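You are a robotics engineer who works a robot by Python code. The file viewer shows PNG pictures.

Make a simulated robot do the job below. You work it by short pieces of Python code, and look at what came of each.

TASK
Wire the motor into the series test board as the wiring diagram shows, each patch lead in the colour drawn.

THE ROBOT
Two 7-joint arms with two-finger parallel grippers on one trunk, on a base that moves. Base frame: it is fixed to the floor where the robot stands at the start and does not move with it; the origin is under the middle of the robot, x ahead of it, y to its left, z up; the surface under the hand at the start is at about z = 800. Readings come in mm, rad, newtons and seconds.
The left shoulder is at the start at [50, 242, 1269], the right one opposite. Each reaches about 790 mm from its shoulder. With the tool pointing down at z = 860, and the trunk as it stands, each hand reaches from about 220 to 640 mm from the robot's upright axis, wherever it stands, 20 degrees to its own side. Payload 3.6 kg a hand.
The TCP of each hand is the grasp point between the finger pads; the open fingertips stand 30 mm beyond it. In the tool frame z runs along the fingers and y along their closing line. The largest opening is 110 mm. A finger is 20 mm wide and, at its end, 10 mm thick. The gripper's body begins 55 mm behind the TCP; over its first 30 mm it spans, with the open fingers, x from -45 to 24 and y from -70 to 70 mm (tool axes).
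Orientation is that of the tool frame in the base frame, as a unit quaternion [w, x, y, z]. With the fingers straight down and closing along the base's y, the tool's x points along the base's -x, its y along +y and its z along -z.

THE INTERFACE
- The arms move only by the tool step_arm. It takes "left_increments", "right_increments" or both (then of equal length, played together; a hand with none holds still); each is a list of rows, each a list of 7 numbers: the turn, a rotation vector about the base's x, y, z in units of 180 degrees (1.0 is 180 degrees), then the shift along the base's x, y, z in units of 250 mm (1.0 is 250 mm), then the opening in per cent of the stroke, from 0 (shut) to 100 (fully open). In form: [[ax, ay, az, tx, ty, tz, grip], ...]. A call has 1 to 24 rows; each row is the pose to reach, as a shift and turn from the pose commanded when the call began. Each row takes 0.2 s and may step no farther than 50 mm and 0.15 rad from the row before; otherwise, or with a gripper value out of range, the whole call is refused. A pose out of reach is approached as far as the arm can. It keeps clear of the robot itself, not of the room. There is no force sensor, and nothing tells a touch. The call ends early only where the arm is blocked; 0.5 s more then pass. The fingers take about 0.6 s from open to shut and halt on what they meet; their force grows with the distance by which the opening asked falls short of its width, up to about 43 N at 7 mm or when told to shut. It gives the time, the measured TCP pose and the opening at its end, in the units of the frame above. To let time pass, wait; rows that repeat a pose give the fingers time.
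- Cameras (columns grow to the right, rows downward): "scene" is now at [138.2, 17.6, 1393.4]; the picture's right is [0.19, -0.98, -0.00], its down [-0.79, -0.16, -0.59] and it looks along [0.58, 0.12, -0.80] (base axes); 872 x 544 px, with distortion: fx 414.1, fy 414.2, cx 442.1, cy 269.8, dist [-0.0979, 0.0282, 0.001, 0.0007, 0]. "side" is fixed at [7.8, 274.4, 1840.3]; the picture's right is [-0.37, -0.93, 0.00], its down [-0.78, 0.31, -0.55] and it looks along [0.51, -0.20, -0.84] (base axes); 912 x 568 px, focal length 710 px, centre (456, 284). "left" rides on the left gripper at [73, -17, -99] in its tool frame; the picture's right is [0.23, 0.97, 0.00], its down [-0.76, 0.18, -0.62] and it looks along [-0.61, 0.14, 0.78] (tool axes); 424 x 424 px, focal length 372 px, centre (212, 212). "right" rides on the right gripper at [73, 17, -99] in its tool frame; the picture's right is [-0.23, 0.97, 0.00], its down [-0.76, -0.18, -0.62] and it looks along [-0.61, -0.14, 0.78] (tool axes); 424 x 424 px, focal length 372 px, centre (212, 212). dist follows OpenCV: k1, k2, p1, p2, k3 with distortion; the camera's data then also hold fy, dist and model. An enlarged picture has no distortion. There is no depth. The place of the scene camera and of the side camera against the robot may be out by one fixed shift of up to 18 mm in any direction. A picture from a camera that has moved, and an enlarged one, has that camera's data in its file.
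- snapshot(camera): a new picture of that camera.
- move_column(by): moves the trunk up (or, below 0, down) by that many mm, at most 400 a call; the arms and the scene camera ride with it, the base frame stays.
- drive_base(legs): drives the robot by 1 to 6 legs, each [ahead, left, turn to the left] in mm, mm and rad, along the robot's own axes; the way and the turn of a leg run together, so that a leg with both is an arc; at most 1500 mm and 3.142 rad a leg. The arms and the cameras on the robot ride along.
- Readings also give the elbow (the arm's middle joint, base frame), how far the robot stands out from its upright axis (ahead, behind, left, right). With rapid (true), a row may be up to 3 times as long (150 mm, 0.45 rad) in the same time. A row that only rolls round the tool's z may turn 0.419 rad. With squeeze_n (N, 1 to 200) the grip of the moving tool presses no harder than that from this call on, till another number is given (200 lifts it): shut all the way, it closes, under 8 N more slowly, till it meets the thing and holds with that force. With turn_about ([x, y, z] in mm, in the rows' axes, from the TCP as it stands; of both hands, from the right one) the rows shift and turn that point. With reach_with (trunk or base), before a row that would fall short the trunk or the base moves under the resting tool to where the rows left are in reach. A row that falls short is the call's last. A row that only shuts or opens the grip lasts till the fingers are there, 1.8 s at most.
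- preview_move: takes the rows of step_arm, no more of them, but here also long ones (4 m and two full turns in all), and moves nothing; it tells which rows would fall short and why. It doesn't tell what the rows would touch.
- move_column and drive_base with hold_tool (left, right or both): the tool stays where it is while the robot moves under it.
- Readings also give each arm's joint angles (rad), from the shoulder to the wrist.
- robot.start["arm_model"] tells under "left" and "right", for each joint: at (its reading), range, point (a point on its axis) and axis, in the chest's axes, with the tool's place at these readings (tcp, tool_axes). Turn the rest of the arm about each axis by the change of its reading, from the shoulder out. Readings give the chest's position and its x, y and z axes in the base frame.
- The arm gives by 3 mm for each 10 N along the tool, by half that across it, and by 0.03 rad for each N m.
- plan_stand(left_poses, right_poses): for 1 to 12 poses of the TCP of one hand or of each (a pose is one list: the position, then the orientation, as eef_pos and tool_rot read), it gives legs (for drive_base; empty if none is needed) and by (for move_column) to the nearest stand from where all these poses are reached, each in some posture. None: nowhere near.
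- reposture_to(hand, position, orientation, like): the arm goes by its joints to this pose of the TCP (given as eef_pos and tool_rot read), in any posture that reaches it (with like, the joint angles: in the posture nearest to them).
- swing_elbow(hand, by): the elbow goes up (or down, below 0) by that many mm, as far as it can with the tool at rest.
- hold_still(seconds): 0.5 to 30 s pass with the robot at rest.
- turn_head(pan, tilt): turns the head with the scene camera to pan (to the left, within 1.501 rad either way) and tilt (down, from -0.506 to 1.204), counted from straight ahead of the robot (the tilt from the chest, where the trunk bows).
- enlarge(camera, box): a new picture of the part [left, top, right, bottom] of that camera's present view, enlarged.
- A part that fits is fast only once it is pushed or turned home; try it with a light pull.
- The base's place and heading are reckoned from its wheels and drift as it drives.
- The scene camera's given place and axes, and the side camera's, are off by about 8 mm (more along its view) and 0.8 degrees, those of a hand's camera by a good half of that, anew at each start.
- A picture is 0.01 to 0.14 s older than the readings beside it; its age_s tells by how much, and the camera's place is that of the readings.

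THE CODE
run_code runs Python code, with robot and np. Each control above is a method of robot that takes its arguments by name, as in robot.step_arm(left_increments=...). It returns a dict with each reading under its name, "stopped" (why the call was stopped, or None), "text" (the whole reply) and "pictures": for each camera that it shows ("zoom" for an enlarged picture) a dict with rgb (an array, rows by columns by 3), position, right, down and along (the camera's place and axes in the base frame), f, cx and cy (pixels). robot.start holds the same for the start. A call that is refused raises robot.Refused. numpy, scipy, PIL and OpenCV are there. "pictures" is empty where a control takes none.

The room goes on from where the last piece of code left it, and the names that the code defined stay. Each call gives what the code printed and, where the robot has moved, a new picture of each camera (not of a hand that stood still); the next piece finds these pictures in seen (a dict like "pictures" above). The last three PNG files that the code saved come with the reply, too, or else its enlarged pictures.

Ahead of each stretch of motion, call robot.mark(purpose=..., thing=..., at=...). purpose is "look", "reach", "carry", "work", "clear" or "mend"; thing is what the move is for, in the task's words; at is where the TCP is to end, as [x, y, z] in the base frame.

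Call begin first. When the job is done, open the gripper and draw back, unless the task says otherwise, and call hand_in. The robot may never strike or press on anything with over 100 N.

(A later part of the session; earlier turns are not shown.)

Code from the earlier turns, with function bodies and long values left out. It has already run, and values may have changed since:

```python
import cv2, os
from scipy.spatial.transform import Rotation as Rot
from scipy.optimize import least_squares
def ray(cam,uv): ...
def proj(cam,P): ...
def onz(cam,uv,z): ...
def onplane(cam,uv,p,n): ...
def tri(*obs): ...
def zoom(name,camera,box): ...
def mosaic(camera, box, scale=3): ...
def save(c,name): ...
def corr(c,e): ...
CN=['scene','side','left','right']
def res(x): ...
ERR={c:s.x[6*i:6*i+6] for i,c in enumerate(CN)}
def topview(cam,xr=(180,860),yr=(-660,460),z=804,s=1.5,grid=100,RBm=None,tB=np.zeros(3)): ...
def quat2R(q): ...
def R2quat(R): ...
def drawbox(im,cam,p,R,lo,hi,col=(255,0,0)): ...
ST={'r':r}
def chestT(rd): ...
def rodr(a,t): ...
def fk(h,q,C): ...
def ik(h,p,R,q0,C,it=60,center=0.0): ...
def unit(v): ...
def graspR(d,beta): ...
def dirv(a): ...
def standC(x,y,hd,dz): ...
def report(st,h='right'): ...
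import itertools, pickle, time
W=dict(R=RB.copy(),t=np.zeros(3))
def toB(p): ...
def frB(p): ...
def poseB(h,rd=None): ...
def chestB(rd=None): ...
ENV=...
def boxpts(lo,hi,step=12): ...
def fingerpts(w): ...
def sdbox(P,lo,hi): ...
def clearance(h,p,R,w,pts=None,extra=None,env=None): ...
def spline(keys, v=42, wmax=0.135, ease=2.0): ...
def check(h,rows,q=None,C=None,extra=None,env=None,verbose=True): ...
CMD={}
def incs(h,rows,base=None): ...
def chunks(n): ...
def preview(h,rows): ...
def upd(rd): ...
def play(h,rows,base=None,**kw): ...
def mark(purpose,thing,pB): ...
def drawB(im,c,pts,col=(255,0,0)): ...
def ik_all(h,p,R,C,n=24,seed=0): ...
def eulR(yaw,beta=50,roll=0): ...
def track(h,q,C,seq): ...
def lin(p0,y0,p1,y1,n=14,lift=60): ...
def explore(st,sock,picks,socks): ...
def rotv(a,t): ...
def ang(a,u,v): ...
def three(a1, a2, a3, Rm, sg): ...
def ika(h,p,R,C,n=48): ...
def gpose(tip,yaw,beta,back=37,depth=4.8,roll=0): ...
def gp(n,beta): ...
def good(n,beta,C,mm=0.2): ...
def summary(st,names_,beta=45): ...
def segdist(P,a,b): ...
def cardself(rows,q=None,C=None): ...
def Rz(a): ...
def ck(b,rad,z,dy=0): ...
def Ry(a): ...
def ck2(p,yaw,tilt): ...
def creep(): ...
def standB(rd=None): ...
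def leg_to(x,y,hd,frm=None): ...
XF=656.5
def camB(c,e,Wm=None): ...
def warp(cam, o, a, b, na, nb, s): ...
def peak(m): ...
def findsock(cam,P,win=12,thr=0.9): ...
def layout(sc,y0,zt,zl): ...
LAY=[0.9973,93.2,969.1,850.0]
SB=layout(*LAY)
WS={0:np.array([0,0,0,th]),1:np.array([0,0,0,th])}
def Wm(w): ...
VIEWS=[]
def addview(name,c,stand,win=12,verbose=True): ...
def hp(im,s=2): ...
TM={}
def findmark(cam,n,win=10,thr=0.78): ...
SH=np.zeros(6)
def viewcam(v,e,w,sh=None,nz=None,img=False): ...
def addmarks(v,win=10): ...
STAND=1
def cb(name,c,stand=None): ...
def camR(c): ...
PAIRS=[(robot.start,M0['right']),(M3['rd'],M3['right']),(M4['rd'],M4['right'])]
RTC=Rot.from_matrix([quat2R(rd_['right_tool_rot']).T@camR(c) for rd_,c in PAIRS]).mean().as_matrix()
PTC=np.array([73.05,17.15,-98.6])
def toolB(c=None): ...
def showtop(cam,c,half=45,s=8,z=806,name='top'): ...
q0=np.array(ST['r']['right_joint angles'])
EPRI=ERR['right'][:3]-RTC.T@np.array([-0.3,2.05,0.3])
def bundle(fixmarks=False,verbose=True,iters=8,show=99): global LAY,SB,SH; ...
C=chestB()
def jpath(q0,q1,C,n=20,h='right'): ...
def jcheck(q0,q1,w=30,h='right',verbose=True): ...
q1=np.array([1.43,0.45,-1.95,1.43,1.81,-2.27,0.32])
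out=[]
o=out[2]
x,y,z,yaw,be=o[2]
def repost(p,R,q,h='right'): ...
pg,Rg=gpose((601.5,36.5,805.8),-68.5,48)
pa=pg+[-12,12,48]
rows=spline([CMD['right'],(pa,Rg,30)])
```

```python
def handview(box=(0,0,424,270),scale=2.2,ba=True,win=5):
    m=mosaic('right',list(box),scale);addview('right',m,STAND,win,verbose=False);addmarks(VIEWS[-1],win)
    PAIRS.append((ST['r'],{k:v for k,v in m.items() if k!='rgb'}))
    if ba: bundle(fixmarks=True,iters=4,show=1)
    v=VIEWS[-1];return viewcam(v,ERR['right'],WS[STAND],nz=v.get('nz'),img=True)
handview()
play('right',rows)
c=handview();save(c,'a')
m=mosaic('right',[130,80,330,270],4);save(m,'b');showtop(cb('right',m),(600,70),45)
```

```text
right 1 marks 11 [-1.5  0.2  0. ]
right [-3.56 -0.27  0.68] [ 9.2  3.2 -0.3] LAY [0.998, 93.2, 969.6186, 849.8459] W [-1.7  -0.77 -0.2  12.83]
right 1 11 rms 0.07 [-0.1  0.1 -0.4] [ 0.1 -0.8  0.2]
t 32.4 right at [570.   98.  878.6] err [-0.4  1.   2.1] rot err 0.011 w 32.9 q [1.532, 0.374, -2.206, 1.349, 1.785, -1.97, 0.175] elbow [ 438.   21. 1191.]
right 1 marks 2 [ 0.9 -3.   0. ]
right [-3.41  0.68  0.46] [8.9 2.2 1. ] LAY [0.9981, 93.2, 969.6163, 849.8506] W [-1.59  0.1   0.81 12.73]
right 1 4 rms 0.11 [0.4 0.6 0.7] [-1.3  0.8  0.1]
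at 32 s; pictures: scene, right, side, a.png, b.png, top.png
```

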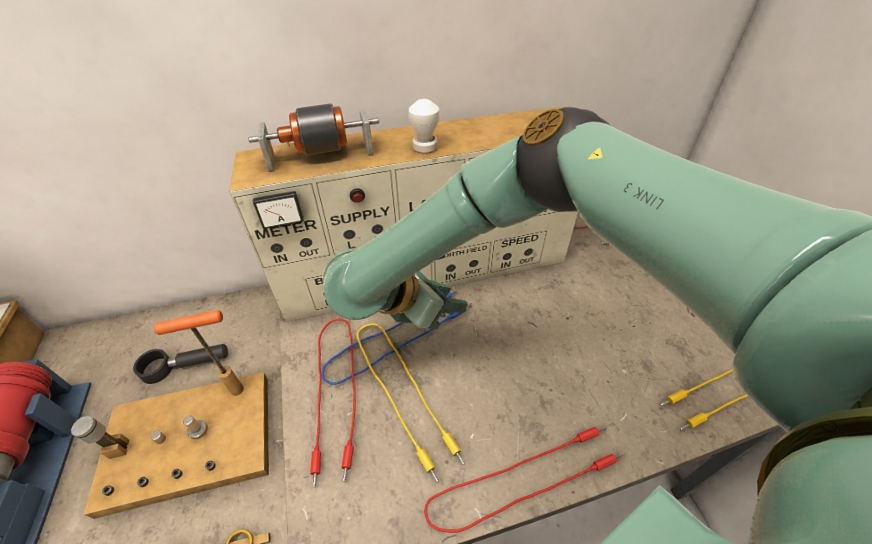

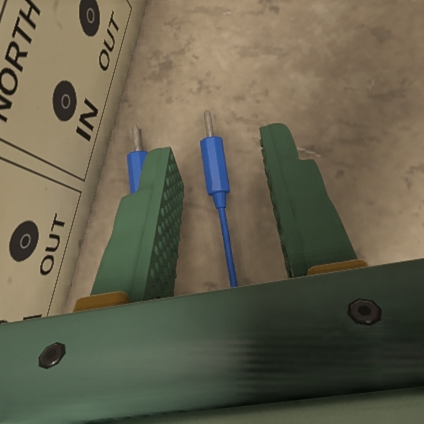

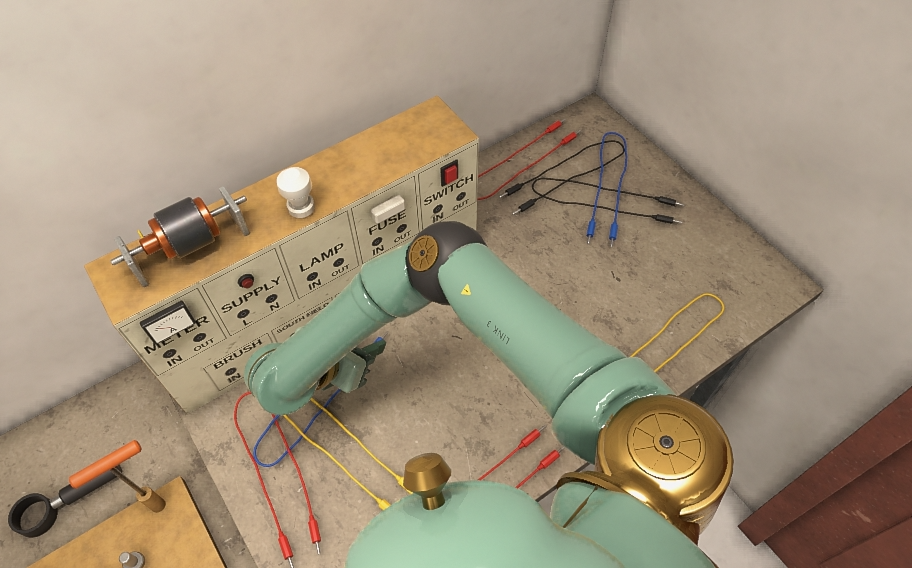

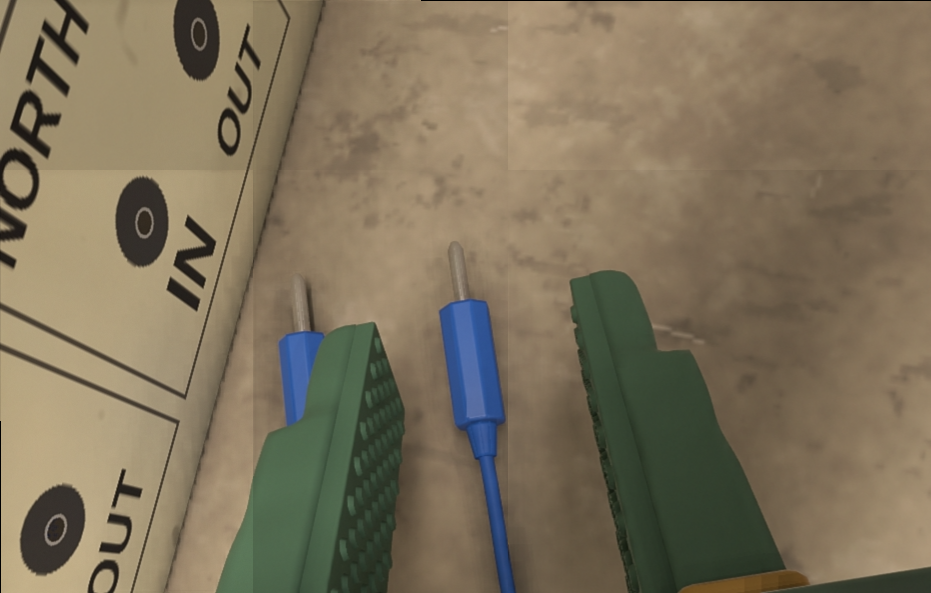

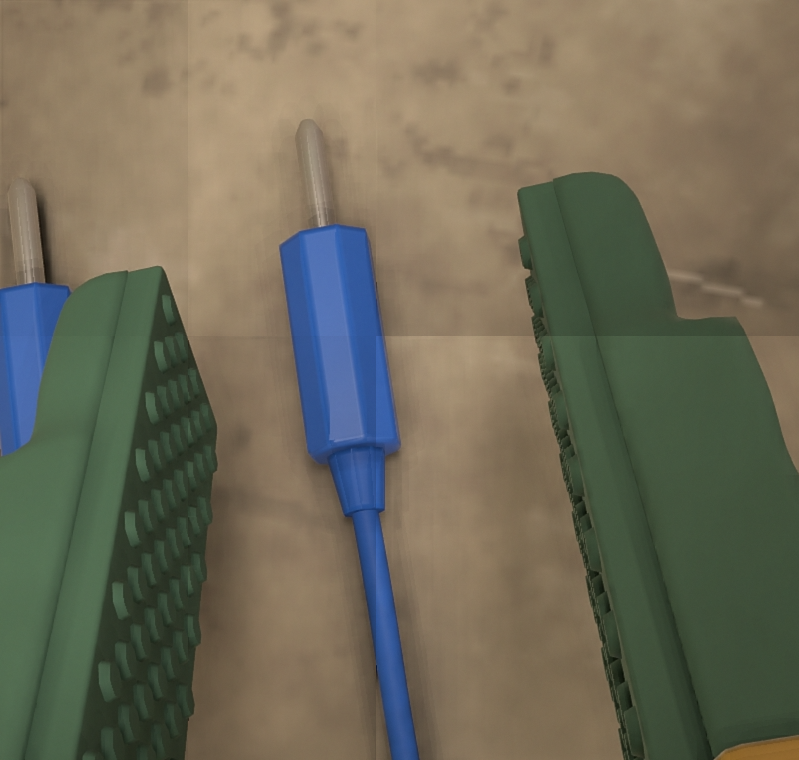

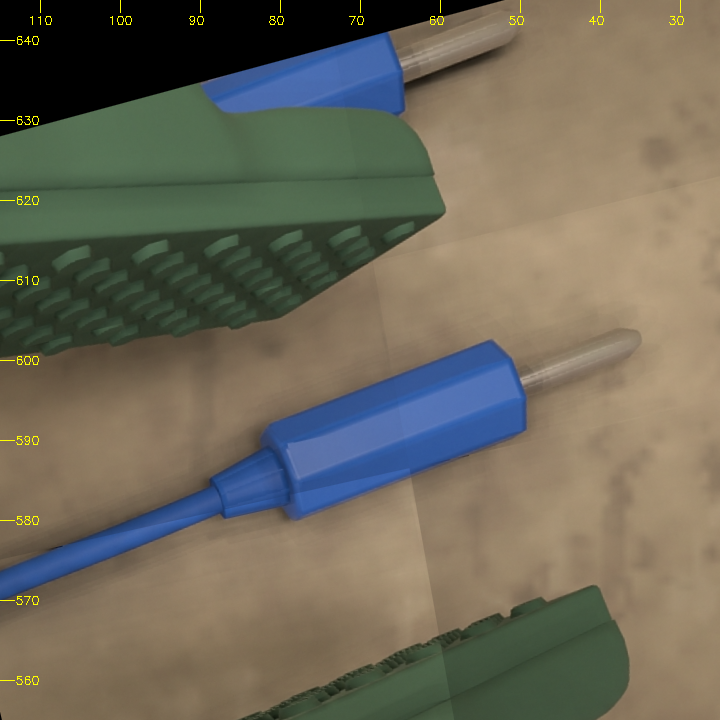

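```python
def mosaic(camera,box,scale=3):
    W_,H_={'scene':(872,544),'side':(912,568),'left':(424,424),'right':(424,424)}[camera]
    l,t,r_,b=box;w=W_/scale;h=H_/scale
    nx=max(1,int(np.ceil((r_-l-w)/(w*0.75)))+1);ny=max(1,int(np.ceil((b-t-h)/(h*0.75)))+1);tiles=[]
    for y in np.linspace(t,max(t,b-h),ny):
        for x in np.linspace(l,max(l,r_-w),nx):
            x=int(max(0,min(x,W_-w)));y=int(max(0,min(y,H_-h)))
            tiles.append(robot.enlarge(camera=camera,box=[x,y,x+int(w),y+int(h)])['pictures']['zoom'])
    f=float(np.median([T['f'] for T in tiles]))
    ext=np.array([[(-T['cx'])/T['f'],(-T['cy'])/T['f'],(T['rgb'].shape[1]-T['cx'])/T['f'],(T['rgb'].shape[0]-T['cy'])/T['f']] for T in tiles])
    x0,y0=ext[:,:2].min(0);x1,y1=ext[:,2:].max(0);sh=(int((x1-x0)*f),int((y1-y0)*f));cx=-x0*f;cy=-y0*f
    acc=np.zeros((sh[1],sh[0],3),np.float32);ws=np.zeros((sh[1],sh[0]),np.float32)
    for T in tiles:
        s=f/T['f'];M=np.array([[s,0,cx-s*T['cx']+0.5*(s-1)],[0,s,cy-s*T['cy']+0.5*(s-1)]]);hh,ww=T['rgb'].shape[:2]
        wt=np.outer(np.clip(np.minimum(np.arange(hh),np.arange(hh)[::-1])/(0.2*hh),1e-3,1),np.clip(np.minimum(np.arange(ww),np.arange(ww)[::-1])/(0.2*ww),1e-3,1)).astype(np.float32)
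        im=cv2.warpAffine(T['rgb'].astype(np.float32),M,sh,flags=cv2.INTER_LINEAR,borderMode=cv2.BORDER_REPLICATE);wt=cv2.warpAffine(wt,M,sh)
        ov=(wt>0.05)&(ws>0.05)
        if ov.sum()>300: im*=(acc[ov]/ws[ov,None]).mean()/im[ov].mean()
        acc+=im*wt[...,None];ws+=wt
    c={k:tiles[0][k] for k in('position','right','down','along')};c.update(f=f,cx=cx,cy=cy,rgb=np.clip(acc/np.maximum(ws,1e-9)[...,None],0,255).astype(np.uint8))
    return c
def vc(v): return viewcam(v,ERR[v['name']],WS[v['stand']],nz=v['nz'],img=True)
print([(i,v['name'],v['stand']) for i,v in enumerate(VIEWS)])
# reference pictures: board face and bench top
PLN={'board':dict(o=np.array([XF,93.,940]),a=np.array([0,-1.,0]),b=np.array([0,0,-1.]),s=4,na=2241,nb=1121,half=9,step=9),
     'table':dict(o=np.array([540.,-120,800]),a=np.array([0,-1.,0]),b=np.array([-1.,0,0]),s=2.5,na=2501,nb=1501,half=14,step=12)}
def hp(im,s=2):
    g=np.log(cv2.cvtColor(im,7).astype(np.float32)+10);return cv2.GaussianBlur(g,(0,0),0.5*s)-cv2.GaussianBlur(g,(0,0),3*s)
def plain(im,kind):
    f=im.astype(np.float32)+1;t=f.sum(2);r_,b_=f[...,0]/t,f[...,2]/t
    if kind=='table': ok=(r_>0.345)&(r_<0.43)&(b_>0.24)&(b_<0.32)&(t>170)
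    else: ok=((r_>0.325)&(r_<0.42)&(b_>0.24)&(b_<0.345))&(t>10)
    return ok
FE={}
for k,cam in(('board',vc(VIEWS[9])),('table',vc(VIEWS[6]))):
    L=PLN[k];im=warp(cam,L['o'],L['a'],L['b'],L['na'],L['nb'],L['s']);L['rgb']=im;h_=hp(im,L['s']);ok=plain(cv2.GaussianBlur(im,(0,0),1),k);n=int(L['half']*L['s']);F=[]
    gy,gx=np.gradient(h_)
    for j in range(n+12,L['nb']-n-12,int(L['step']*L['s'])):
        for i in range(n+12,L['na']-n-12,int(L['step']*L['s'])):
            P=L['o']+L['a']*(i-(L['na']-1)/2)/L['s']+L['b']*(j-(L['nb']-1)/2)/L['s']
            if k=='board' and (not(-172<P[1]<360 and 818<P[2]<1068) or any(sdbox(P,*ENV[e])<16 for e in('meter','fuse','switch','pilot')) or (P[1]>265 and P[2]>980)): continue
            if k=='table' and (not(262<P[0]<822 and -600<P[1]<355) or (P[0]>638 and P[1]>-200-(P[0]-656)*0.7-15)): continue
            if ok[j-n-6:j+n+7,i-n-6:i+n+7].mean()<0.998: continue
            a,b=gx[j-n:j+n+1,i-n:i+n+1],gy[j-n:j+n+1,i-n:i+n+1];ev=np.linalg.eigvalsh([[(a*a).mean(),(a*b).mean()],[(a*b).mean(),(b*b).mean()]])[0]
            if ev>(1e-4 if k=='board' else 2.5e-6): F.append((P,h_[j-n:j+n+1,i-n:i+n+1].copy()))
    FE[k]=F;print(k,len(F))
def matches(cam,win=5,maxn=130):
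    X=[];U=[];K=[];H_,W_=cam['rgb'].shape[:2]
    for k,L in PLN.items():
        P=np.array([f[0] for f in FE[k]]);d=(P-cam['position'])@cam['along'];uv=proj(cam,P);v=P-cam['position'];dist=np.linalg.norm(v,axis=1)
        graz=np.abs(v@np.cross(L['a'],L['b']))/dist
        idx=np.where((d>30)&(uv[:,0]>10)&(uv[:,0]<W_-10)&(uv[:,1]>10)&(uv[:,1]<H_-10)&(graz>0.2))[0]
        if len(idx)>maxn: idx=idx[np.linspace(0,len(idx)-1,maxn).astype(int)]
        s=L['s'];n=int(L['half']*s)+int(win*s)+10
        for i in idx:
            g=hp(warp(cam,P[i],L['a'],L['b'],2*n+1,2*n+1,s),s)[10:-10,10:-10];val,dx,dy=peak(cv2.matchTemplate(g,FE[k][i][1],cv2.TM_CCOEFF_NORMED))
            if val>(0.88 if k=='board' else 0.7): X.append(P[i]);U.append(proj(cam,P[i]+L['a']*dx/s+L['b']*dy/s));K.append(k=='board')
    return np.array(X),np.array(U),np.array(K)
def register(cam,win=5,sd=(2.0,0.004),verbose=True):
    e=np.zeros(6)
    for it,wn in enumerate((win,1.5)):
        X,U,K=matches(corr(cam,e),wn)
        if len(X)<3: print('NO REGISTRATION',len(X));return cam
        dist=np.linalg.norm(X-cam['position'],axis=1)[:,None]
        for sc_ in(1.5,0.4,0.15):
            f=lambda e:np.r_[((proj(corr(cam,e),X)-U)/cam['f']*dist).ravel(),e/np.repeat(sd,3)*0.3*sc_/0.15*0.5]
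            e=least_squares(f,e,loss='cauchy',f_scale=sc_,x_scale=[1,1,1,.005,.005,.005]).x
    r_=np.linalg.norm(f(e)[:-6].reshape(-1,2),axis=1);c2=corr(cam,e)
    if verbose: print('reg board %d table %d med %.2f in %d'%(K.sum(),(~K).sum(),np.median(r_),(r_<0.4).sum()),'shift',(c2['position']-cam['position']).round(1),'rot',(camR(cam)@e[3:]*1000).round(1))
    return c2
ERR['right']=np.r_[EPRI,0.009,0.0035,-0.001]
for i in(8,10,11,12):
    t0=time.time();c2=register(cb('right',VIEWS[i]['img']))
print(time.time()-t0)
save(np.vstack([cv2.resize(PLN['board']['rgb'],(1500,750)),cv2.resize(PLN['table']['rgb'],(1500,900))]),'refs')
```

```text
[(0, 'scene', 0), (1, 'side', 0), (2, 'left', 0), (3, 'right', 0), (4, 'scene', 0), (5, 'scene', 0), (6, 'side', 0), (7, 'scene', 1), (8, 'right', 1), (9, 'scene', 1), (10, 'right', 1), (11, 'right', 1), (12, 'right', 1)]
board 538
table 1594
reg board 113 table 108 med 0.05 in 220 shift [ 0.2 -0.1  0.8] rot [ 0.3  0.2 -2. ]
reg board 111 table 91 med 0.04 in 199 shift [0.1 0.3 1. ] rot [ 0.2 -0.3 -2.8]
reg board 0 table 93 med 0.03 in 91 shift [ 0.2 -0.4  1.4] rot [-0.3 -1.8 -3.8]
reg board 25 table 46 med 0.04 in 70 shift [-0.6  1.  -0.6] rot [ 2.2 -0.5 -2.5]
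1.2238004207611084
at 32 s; pictures: refs.png
```

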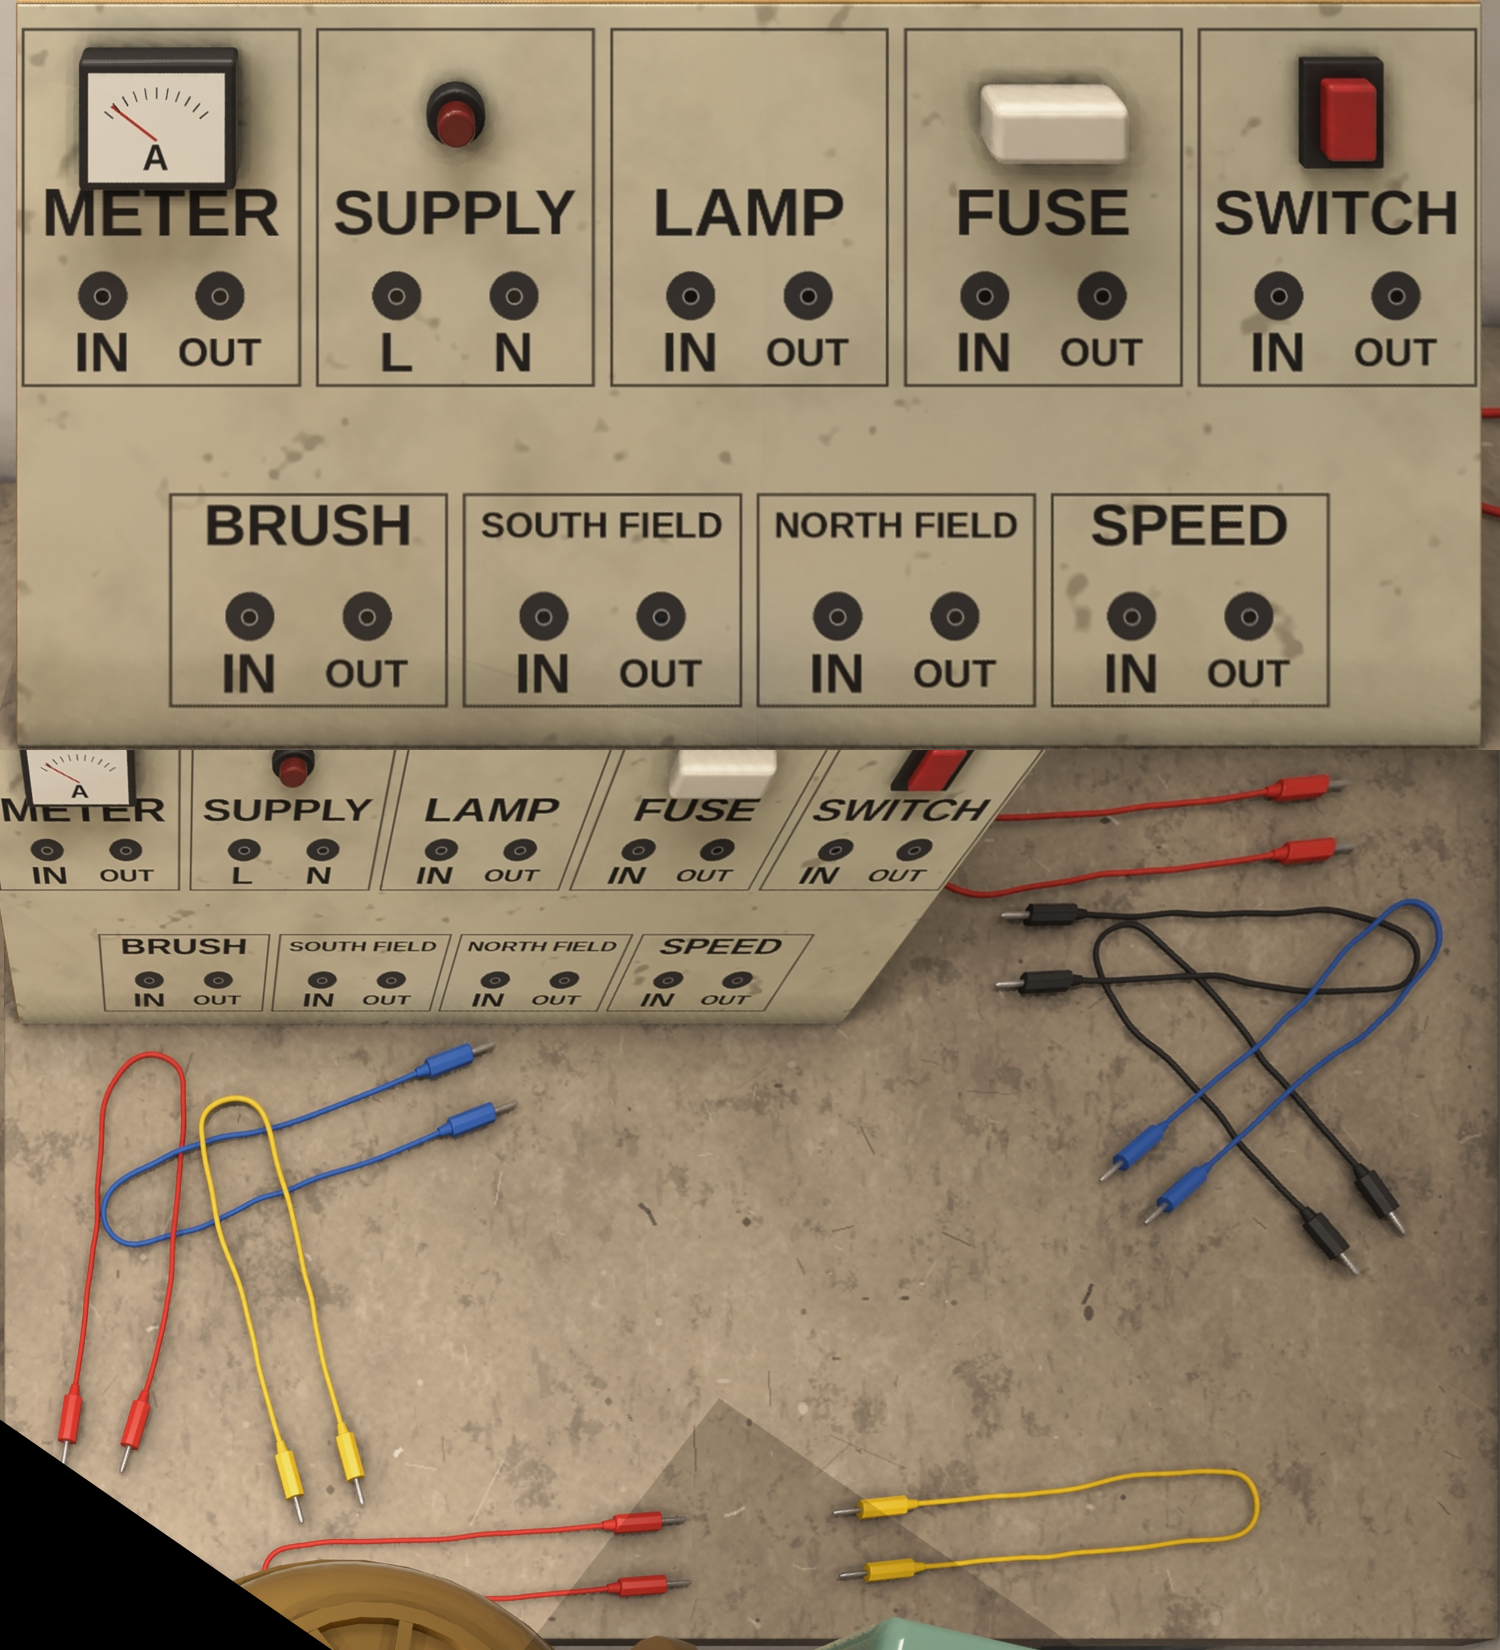

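```python
from scipy.ndimage import map_coordinates
from scipy.spatial import ConvexHull
DIM=np.array([16.0,46.0,54.0,6.5,2.0,4.0,2.6,2.5,0.9,0.5])  # body front, body back, relief end, hex radius, pin r, relief r0, r1, tip cone length, tip r, bevel
def ringp(s,r,n,ph=0): a=np.arange(n)*2*np.pi/n+ph;return np.stack([np.full(n,-s),r*np.cos(a),r*np.sin(a)],1)
def plugverts(x,D):
    b=D[9]
    parts=[np.vstack([ringp(0,D[8],24),ringp(D[7],D[4],24),ringp(D[0],D[4],24)]),
           np.vstack([ringp(D[0],D[3]-b,6,x[5]),ringp(D[0]+b,D[3],6,x[5]),ringp(D[1]-b,D[3],6,x[5]),ringp(D[1],D[3]-b,6,x[5])]),
           np.vstack([ringp(D[1],D[5],24),ringp(D[2],D[6],24)])]
    R=Rot.from_euler('ZY',[x[3],-x[4]]).as_matrix();return np.vstack(parts)@R.T+x[:3]
PIDX=[(0,72),(72,96),(96,144)]
def pdir(x): return np.array([np.cos(x[3])*np.cos(x[4]),np.sin(x[3])*np.cos(x[4]),np.sin(x[4])])
def prep(cam):
    if 'lg' not in cam:
        f=cv2.GaussianBlur(cam['rgb'].astype(np.float32),(0,0),0.9);cam['lg']=np.log(f+12)
        cam['green']=cv2.dilate(((f[...,1]>f[...,0]*1.08+1)&(f[...,1]>f[...,2]*1.03)).astype(np.uint8),np.ones((3,3),np.uint8))
def edges(cam,x,D,rng):
    prep(cam);V=plugverts(x,D);uv=proj(cam,V);ppm=cam['f']/np.linalg.norm(V.mean(0)-cam['position']);hulls=[ConvexHull(uv[a:b]) for a,b in PIDX];S=[]
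    for k,(a,b) in enumerate(PIDX):
        hv=hulls[k].vertices+a
        for i,j in zip(hv,np.roll(hv,-1)):
            d=uv[j]-uv[i];L=np.linalg.norm(d)
            if L<0.12*ppm: continue
            n=np.array([d[1],-d[0]])/L;m=max(1,int(round(L/ppm/(0.9 if L>7.5*ppm else 0.45))))
            for t in (np.arange(m)+0.5)/m:
                q=uv[i]+t*d
                if any(kk!=k and (hulls[kk].equations[:,:2]@q+hulls[kk].equations[:,2]).max()<0.35*ppm for kk in range(3)): continue
                if k==2 and ((i-96>=24)and(j-96>=24)):
                    e=proj(cam,x[:3]-pdir(x)*D[2]);ax=unit(e-proj(cam,x[:3]))
                    if abs(np.cross(np.r_[ax,0],np.r_[q-e,0])[2])<1.9*ppm: continue
                S.append((i,j,t,q[0],q[1],n[0],n[1],k))
    for i in range(6):  # inner ridges
        a,b=72+6+i,72+12+i;out_=V[a]-(x[:3]-pdir(x)*(D[0]+D[9]))
        if unit(out_)@unit(cam['position']-V[a])>0.62:
            d=uv[b]-uv[a];n=np.array([d[1],-d[0]])/np.linalg.norm(d)
            for t in np.linspace(0.1,0.9,9): q=uv[a]+t*d;S.append((a,b,t,q[0],q[1],n[0],n[1],3))
    S=np.array(S);o=np.arange(-int(rng*ppm)-3,int(rng*ppm)+4);Q=S[:,None,3:5]+o[None,:,None]*S[:,None,5:7]-0.5
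    tg=np.stack([-S[:,6],S[:,5]],1)[:,None]
    prof=np.mean([np.stack([map_coordinates(cam['lg'][...,c],[(Q+u*tg)[...,1],(Q+u*tg)[...,0]],order=1,mode='nearest') for c in range(3)],-1) for u in(-1.2,0,1.2)],0)
    g=prof[:,2:]-prof[:,:-2];g=np.linalg.norm(g-0.5*g.mean(-1,keepdims=True),axis=-1);o2=o[1:-1];i=(g*np.exp(-0.5*(o2/(rng*ppm*0.9))**2))[:,1:-1].argmax(1)+1;r_=np.arange(len(S))
    a,b,c=g[r_,i-1],g[r_,i],g[r_,i+1];off=o2[i]+np.clip(0.5*(a-c)/(a-2*b+c-1e-9),-1,1);T=S[:,3:5]+off[:,None]*S[:,5:7]
    gr=np.max([map_coordinates(cam['green'],[(T+u*S[:,5:7])[:,1],(T+u*S[:,5:7])[:,0]],order=0) for u in(-3,0)],0)
    ok=(gr==0)&(b>=a)&(b>=c)&(b>np.where(S[:,7]==3,0.02,0.035));w=np.where(S[:,7]==3,0.5,1.0)*np.clip(b/0.1,0.4,1)
    return S[ok],T[ok],w[ok],ppm
def fitplug(cams,x0,sd=(5,5,5,0.3,0.3,1),rngs=(2.5,1.5,0.8,0.5,0.4),dims=False,xp=None,extra=None,verbose=True):
    x=np.array(x0,float);xp=np.array(x0 if xp is None else xp,float);D=DIM.copy()
    for rng in rngs:
        E=[edges(c,x,D,rng) for c in cams]
        def f(z,raw=False):
            V=plugverts(z[:6],z[6:] if dims else D);r=[]
            for c,(S,T,w,ppm) in zip(cams,E):
                P=V[S[:,0].astype(int)]*(1-S[:,2:3])+V[S[:,1].astype(int)]*S[:,2:3];r.append(((proj(c,P)-T)*S[:,5:7]).sum(1)/ppm*(1 if raw else w))
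            if raw: return np.concatenate(r)
            return np.concatenate(r)
        z=np.r_[x,D] if dims else x.copy();pm=np.r_[xp,DIM] if dims else xp;ps=np.r_[sd,np.full(10,0.5)] if dims else np.array(sd,float)
        for it in range(4):
            r=f(z);J=np.stack([(f(z+1e-4*e)-r)/1e-4 for e in np.eye(len(z))],1);w=1/(1+(r/(rng*0.3))**2)/0.2**2
            H=J.T@(J*w[:,None])+np.diag(1/ps**2);g=J.T@(w*r)+(z-pm)/ps**2
            if extra:
                r2=extra(z[:6]);J2=np.stack([(extra((z+1e-4*e)[:6])-r2)/1e-4 for e in np.eye(len(z))],1);H+=J2.T@J2;g+=J2.T@r2
            z=z-np.linalg.solve(H,g)
        x=z[:6]
        if dims: D=z[6:]
    r=f(z,True);q=(np.abs(r)<0.15).sum()
    if verbose: print('plug tip',x[:3].round(2),'yaw/pitch/roll',np.degrees(x[3:]).round(1),'n %d/%d med %.3f'%(q,len(r),np.median(np.abs(r))),'sd',np.sqrt(np.diag(np.linalg.inv(H)))[:3].round(2))
    return (x,D) if dims else (x,q)
def overlay(cam,x,D=None,half=42,size=560,pts=()):
    D=DIM if D is None else D;V=plugverts(x,D);uv=proj(cam,V);ctr=proj(cam,x[:3]-pdir(x)*20);ppm=cam['f']/np.linalg.norm(x[:3]-cam['position']);s=size/(2*half*ppm)
    M=np.array([[s,0,size/2-s*ctr[0]+0.5*(s-1)],[0,s,size/2-s*ctr[1]+0.5*(s-1)]]);im=cv2.warpAffine(cam['rgb'],M,(size,size),flags=cv2.INTER_CUBIC);to=lambda u:np.round(((u-ctr)*s+size/2-0.5)*16).astype(np.int32)
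    for a,b in PIDX: cv2.polylines(im,[to(uv[a:b][ConvexHull(uv[a:b]).vertices])],True,(0,255,0),1,cv2.LINE_AA,4)
    for P in pts: cv2.circle(im,tuple(to(proj(cam,P))),24,(255,0,255),-1,cv2.LINE_AA,4)
    return im
cw=register(cb('right',VIEWS[12]['img']))
def like(c,ref): d=dict(c);d.update({k:ref[k] for k in('position','right','down','along')});d.pop('lg',None);return d
cz=like(mosaic('right',[150,85,290,240],4.5),cw);cams=[cz,vc(VIEWS[9]),vc(VIEWS[10])]
x,D=fitplug(cams,[602,36,805.8,np.radians(-68.5),0,0],dims=True,rngs=(2,1.2,0.8,0.5,0.4,0.4));print(D)
save(np.hstack([overlay(c,x,D,34) for c in cams]),'fit')
```

```text
reg board 25 table 46 med 0.04 in 70 shift [-0.6  1.  -0.6] rot [ 2.2 -0.5 -2.5]
plug tip [601.82  36.97 805.22] yaw/pitch/roll [-69.1  -0.5 -10.6] n 258/281 med 0.033 sd [0.11 0.12 0.21]
[16.852 46.373 54.525  6.629  1.353  4.039  2.82   2.5    1.548  0.477]
at 32 s; pictures: fit.png
```

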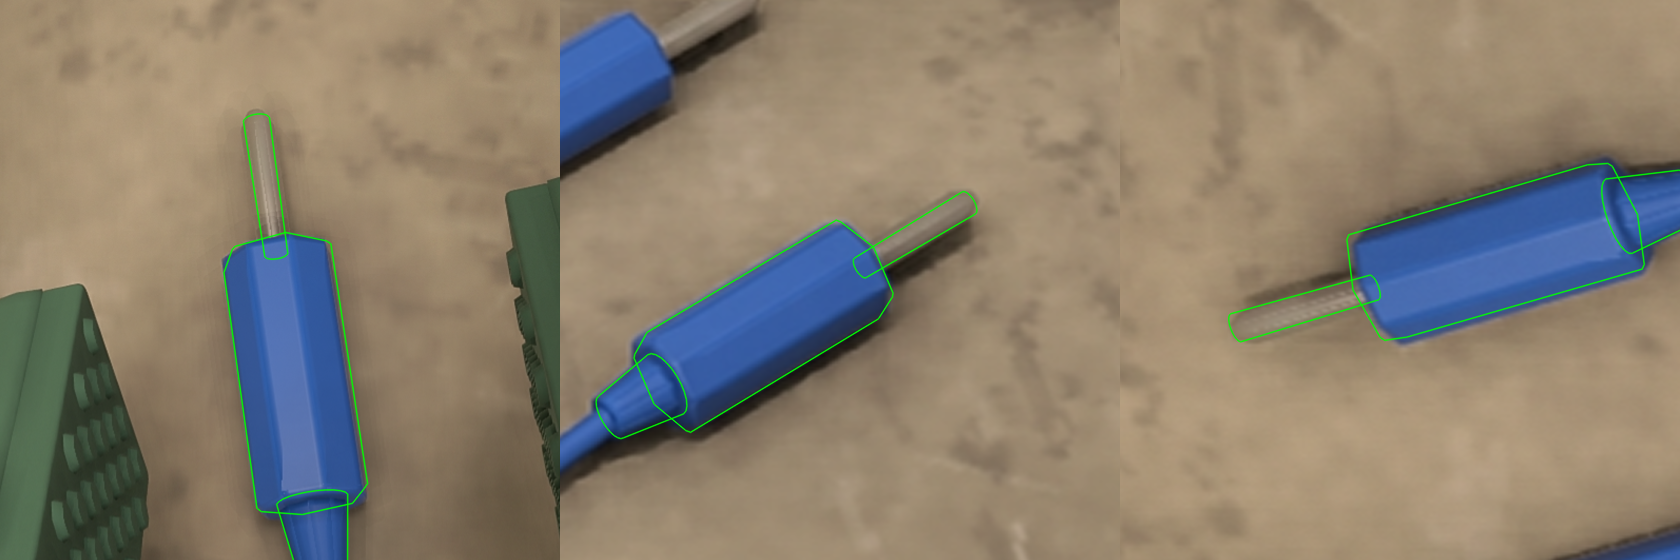

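```python
NS=8
def plugverts(x,D):
    b=D[9];ph=x[5]+np.pi/8
    parts=[np.vstack([ringp(0,D[8],24),ringp(D[7],D[4],24),ringp(D[0],D[4],24)]),
           np.vstack([ringp(D[0],D[3]-b,8,ph),ringp(D[0]+b,D[3],8,ph),ringp(D[1]-b,D[3],8,ph),ringp(D[1],D[3]-b,8,ph)]),
           np.vstack([ringp(D[1],D[5],24),ringp(D[2],D[6],24)])]
    R=Rot.from_euler('ZY',[x[3],-x[4]]).as_matrix();return np.vstack(parts)@R.T+x[:3]
PIDX=[(0,72),(72,104),(104,152)]
def edges(cam,x,D,rng):
    prep(cam);V=plugverts(x,D);uv=proj(cam,V);ppm=cam['f']/np.linalg.norm(V.mean(0)-cam['position']);hulls=[ConvexHull(uv[a:b]) for a,b in PIDX];S=[]
    e=proj(cam,x[:3]-pdir(x)*D[2]);ax=unit(e-proj(cam,x[:3]))
    for k,(a,b) in enumerate(PIDX):
        hv=hulls[k].vertices+a
        for i,j in zip(hv,np.roll(hv,-1)):
            d=uv[j]-uv[i];L=np.linalg.norm(d)
            if L<0.08*ppm: continue
            n=np.array([d[1],-d[0]])/L;m=max(1,int(round(L/ppm/(0.9 if L>7.5*ppm else 0.45))))
            for t in (np.arange(m)+0.5)/m:
                q=uv[i]+t*d
                if any(kk!=k and (hulls[kk].equations[:,:2]@q+hulls[kk].equations[:,2]).max()<0.35*ppm for kk in range(3)): continue
                if k==2 and i>=128 and j>=128 and abs(ax[0]*(q-e)[1]-ax[1]*(q-e)[0])<1.9*ppm: continue
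                S.append((i,j,t,q[0],q[1],n[0],n[1],k))
    for i in range(8):
        a,b=80+i,88+i;out_=V[a]-(x[:3]-pdir(x)*(D[0]+D[9]))
        if unit(out_)@unit(cam['position']-V[a])>0.7:
            d=uv[b]-uv[a];n=np.array([d[1],-d[0]])/np.linalg.norm(d)
            for t in np.linspace(0.1,0.9,9): q=uv[a]+t*d;S.append((a,b,t,q[0],q[1],n[0],n[1],3))
    S=np.array(S);o=np.arange(-int(rng*ppm)-3,int(rng*ppm)+4);Q=S[:,None,3:5]+o[None,:,None]*S[:,None,5:7]-0.5
    tg=np.stack([-S[:,6],S[:,5]],1)[:,None]
    prof=np.mean([np.stack([map_coordinates(cam['lg'][...,c],[(Q+u*tg)[...,1],(Q+u*tg)[...,0]],order=1,mode='nearest') for c in range(3)],-1) for u in(-1.2,0,1.2)],0)
    g=prof[:,2:]-prof[:,:-2];g=np.linalg.norm(g-0.5*g.mean(-1,keepdims=True),axis=-1);o2=o[1:-1];i=(g*np.exp(-0.5*(o2/(rng*ppm*0.9))**2))[:,1:-1].argmax(1)+1;r_=np.arange(len(S))
    a,b,c=g[r_,i-1],g[r_,i],g[r_,i+1];off=o2[i]+np.clip(0.5*(a-c)/(a-2*b+c-1e-9),-1,1);T=S[:,3:5]+off[:,None]*S[:,5:7]
    gr=np.max([map_coordinates(cam['green'],[(T+u*S[:,5:7])[:,1],(T+u*S[:,5:7])[:,0]],order=0) for u in(-3,0)],0)
    ok=(gr==0)&(b>=a)&(b>=c)&(b>np.where(S[:,7]==3,0.02,0.035));w=np.where(S[:,7]==3,0.5,1.0)*np.clip(b/0.1,0.4,1)
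    return S[ok],T[ok],w[ok],ppm
DIM=np.array([17.0,47.0,55.0,6.5,1.8,4.0,2.6,2.0,0.8,0.5])
x,D=fitplug(cams,[602,36.3,806,np.radians(-69),0,0],dims=True,rngs=(0.8,0.6,0.5,0.4,0.4));print(D)
save(np.hstack([overlay(c,x,D,40,640) for c in cams]),'fit')
cy=VIEWS[11];cyr=register(cb('right',cy['img']));print(cyr['f'])
xy,Dy=fitplug([cyr,vc(VIEWS[9-0]) if 0 else vc(VIEWS[0]),vc(VIEWS[6]),vc(VIEWS[5])],[336,140,806,np.radians(194),0,0],dims=True);print(Dy)
z=robot.enlarge(camera='right',box=[175,95,245,165])['pictures']['zoom'];save(cv2.resize(z['rgb'],(848,848),interpolation=cv2.INTER_CUBIC),'pin')
save(np.hstack([overlay(c,xy,Dy,40,520) for c in [cyr,vc(VIEWS[0]),vc(VIEWS[6])]]),'fit2')
```

```text
plug tip [602.23  36.46 805.36] yaw/pitch/roll [-69.1   0.    1.5] n 342/377 med 0.036 sd [0.09 0.12 0.18]
[17.357 47.692 55.58   6.324  1.771  3.942  2.622  1.848  1.181  0.712]
reg board 0 table 93 med 0.03 in 91 shift [ 0.2 -0.4  1.4] rot [-0.3 -1.8 -3.8]
818.4
plug tip [335.89 139.35 806.28] yaw/pitch/roll [195.1   0.3   1.2] n 536/621 med 0.050 sd [0.05 0.02 0.09]
[16.563 47.11  55.041  6.377  0.985  4.075  2.564  1.79   0.796  1.243]
at 32 s; pictures: fit.png, pin.png, fit2.png
```

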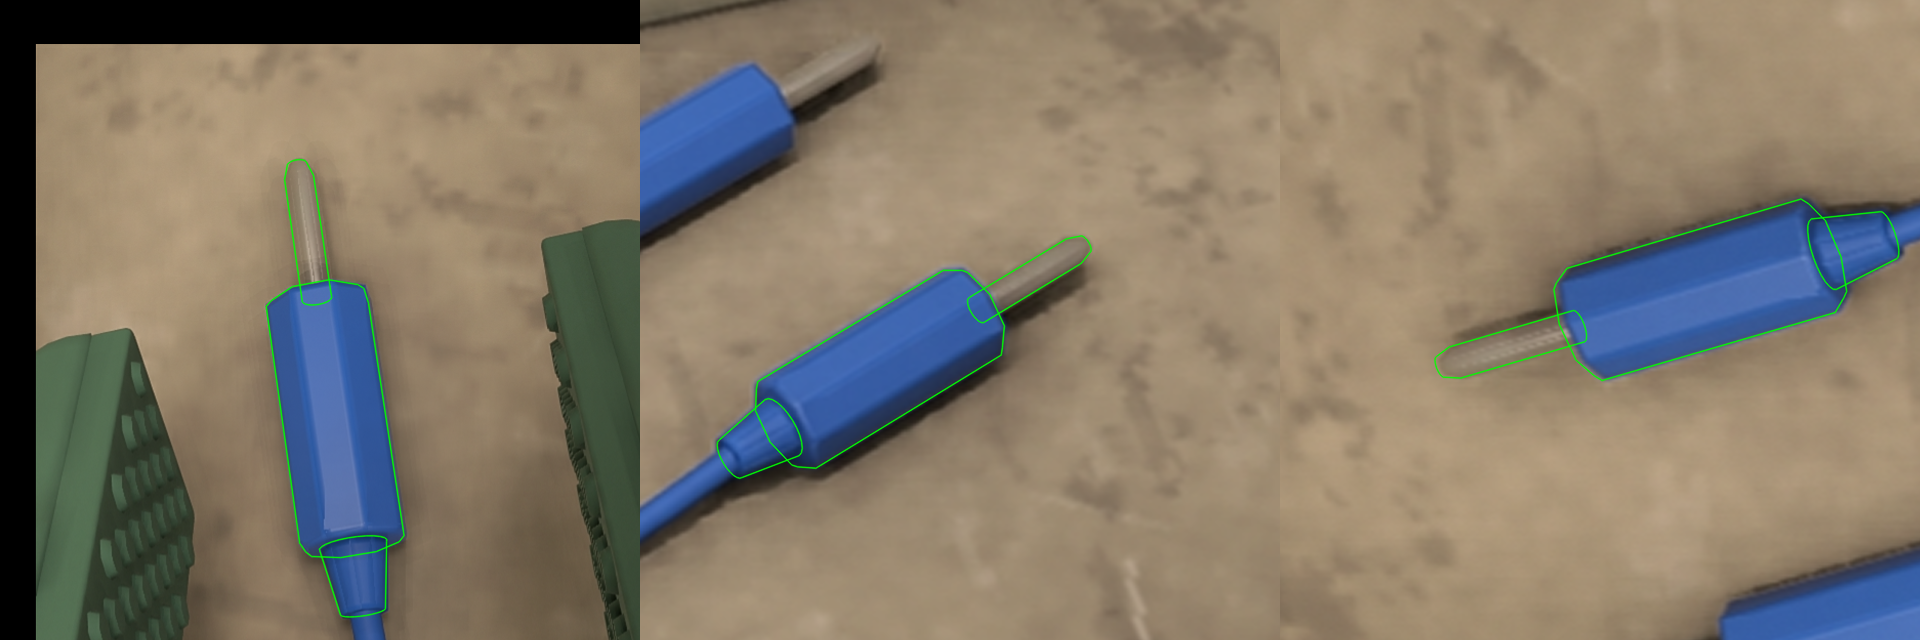

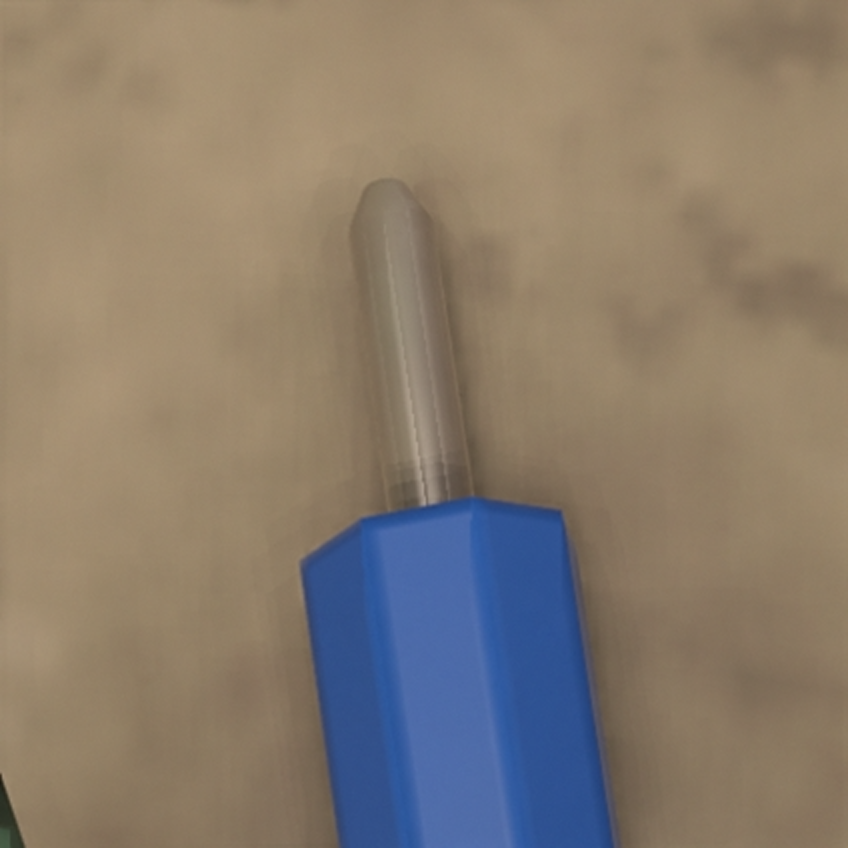

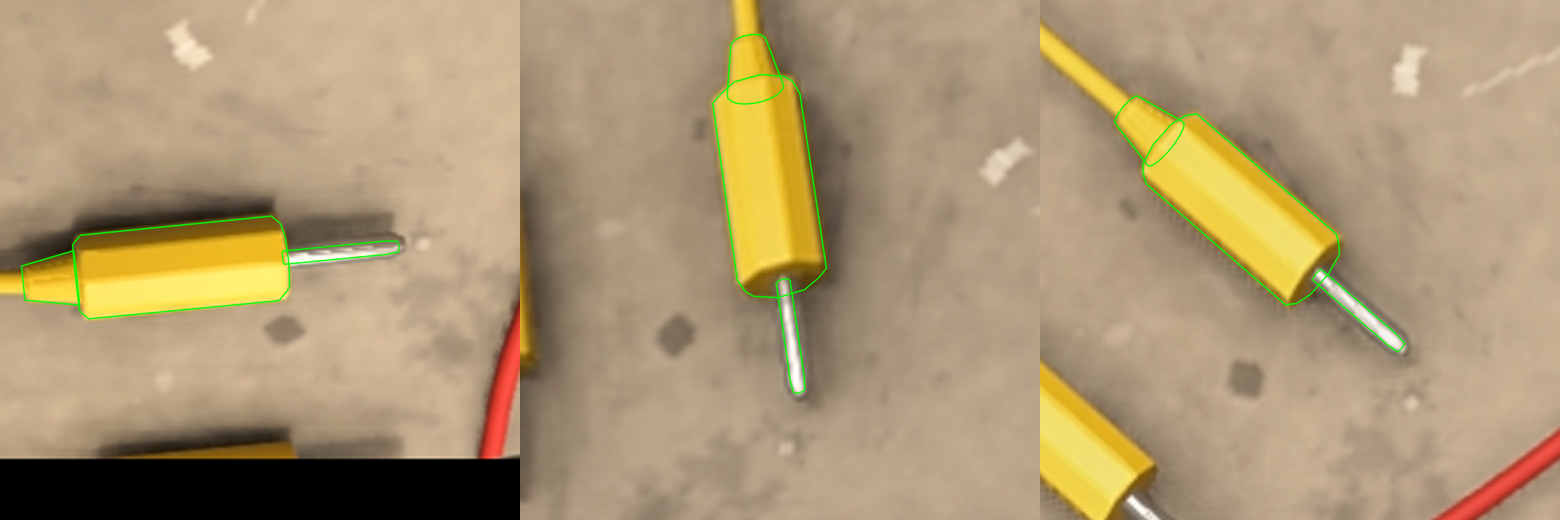

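```python
DIM=np.array([18.0,48.1,56.0,6.42,1.95,4.0,2.6,2.5,1.0,0.5])
_edges=edges
def edges(cam,x,D,rng):
    S,T,w,ppm=_edges(cam,x,D,rng);return S,T,w*np.where(S[:,7]==0,0.35,1),ppm
x,q=fitplug([cz],[602.5,35.9,806,np.radians(-69.1),0,0],rngs=(0.8,0.5,0.4,0.4))
x,q=fitplug([cz],[602.5,35.9,806,np.radians(-69.1),0,0],sd=(5,5,0.05,0.3,0.003,0.02),rngs=(0.8,0.5,0.4,0.4))
RTT=RTC@Rot.from_rotvec(ERR['right'][3:]).as_matrix();PTT=PTC+RTC@EPRI
def truetool(cam):
    R=camR(cam)@RTT.T;return cam['position']-R@PTT,R
def rv(Ra,Rb): return Rot.from_matrix(Ra@Rb.T).as_rotvec()
LOG=[]
def play(h,rows,base=None,quiet=False,**kw):
    base=base or CMD[h][:2]
    for a,b in chunks(len(rows)):
        rd=upd(robot.step_arm(**{h+'_increments':incs(h,rows[a:b],base)},**kw));prev=rows[b-2][0] if b>1 else base[0];base=rows[b-1][:2];CMD[h]=rows[b-1]
        p,R=toolB(rd['pictures']['right']) if h=='right' else poseB(h);err=p-base[0];LOG.append((h,base[0],err,rv(R,base[1]),base[0]-prev,rd[h+'_joint angles']))
        if rd['stopped'] or np.linalg.norm(err)>9: print('ended early',rd['text']);CMD[h]=(p,R,rows[b-1][2]);return False
    print('t',rd['t'],h,'at',p.round(1),'track',err.round(1),(rv(R,base[1])*1000).round(0),'w',rd[h+'_width'],'q',np.round(rd[h+'_joint angles'],2).tolist(),'elbow',toB(rd[h+'_elbow']).round())
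    return True
def aim(p,R,cam):
    # command that puts the true tool at (p,R), from the registered picture at the present pose
    pt,Rt=truetool(cam);pc,Rc=CMD['right'][:2];return np.array(p)+pc-pt,Rc@Rt.T@R if False else (R@Rt.T@Rc)
pt,Rt=truetool(cw);print('true',pt,'meas',toolB(cw if 0 else VIEWS[12]['img'])[0],'cmd',CMD['right'][0],rv(Rt,CMD['right'][1]))
BETA=48
pg,Rg=gpose([x[0],x[1],806],np.degrees(x[3]),BETA,back=39,depth=4.0)
pc,Rc=aim(pg,Rg,cw)
rows=spline([CMD['right'],(pc+[-2,2,14],Rc,26),(pc,Rc,24,0.45)],v=30);check('right',rows)
play('right',rows)
cw=register(cb('right',mosaic('right',[0,0,424,270],1.6)));pt,Rt=truetool(cw);print('off',pt-pg,rv(Rt,Rg)*1000,'lowest',(fingerpts(26)@Rt.T+pt)[:,2].min())
```

```text
plug tip [602.21  36.42 805.83] yaw/pitch/roll [-68.8  -1.1   4.3] n 111/122 med 0.039 sd [0.13 0.21 0.46]
plug tip [602.28  36.27 806.  ] yaw/pitch/roll [-68.9   0.    2.3] n 101/122 med 0.076 sd [0.08 0.06 0.05]
true [569.528  98.346 877.919] meas [570.074  97.131 878.595] cmd [570.406  96.973 876.505] [-0.007  0.003  0.002]
5 rows; ik err 0.0 q end [ 1.41  0.34 -2.2   1.15  1.66 -1.82  0.05] margin [1.45 0.74 0.36 1.12 1.1  0.92 2.84] elbow [ 426.   30. 1151.] 
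   {'body': (25.0, 'board', 4), 'cam': (78.1, 'board', 3), 'finger': (0.4, 'table', 4), 'upper': (167.6, 'fuse', 4), 'fore': (64.9, 'pilot', 1)}
Traceback (most recent call last):
  File "code43", line 29, in <module>
    play('right',rows)
    ~~~~^^^^^^^^^^^^^^
  File "code43", line 17, in play
    p,R=toolB(rd['pictures']['right']) if h=='right' else poseB(h);err=p-base[0];LOG.append((h,base[0],err,rv(R,base[1]),base[0]-prev,rd[h+'_joint angles']))
              ~~~~~~~~~~~~~~^^^^^^^^^
KeyError: 'right'
at 34 s; pictures: scene, right, side
```

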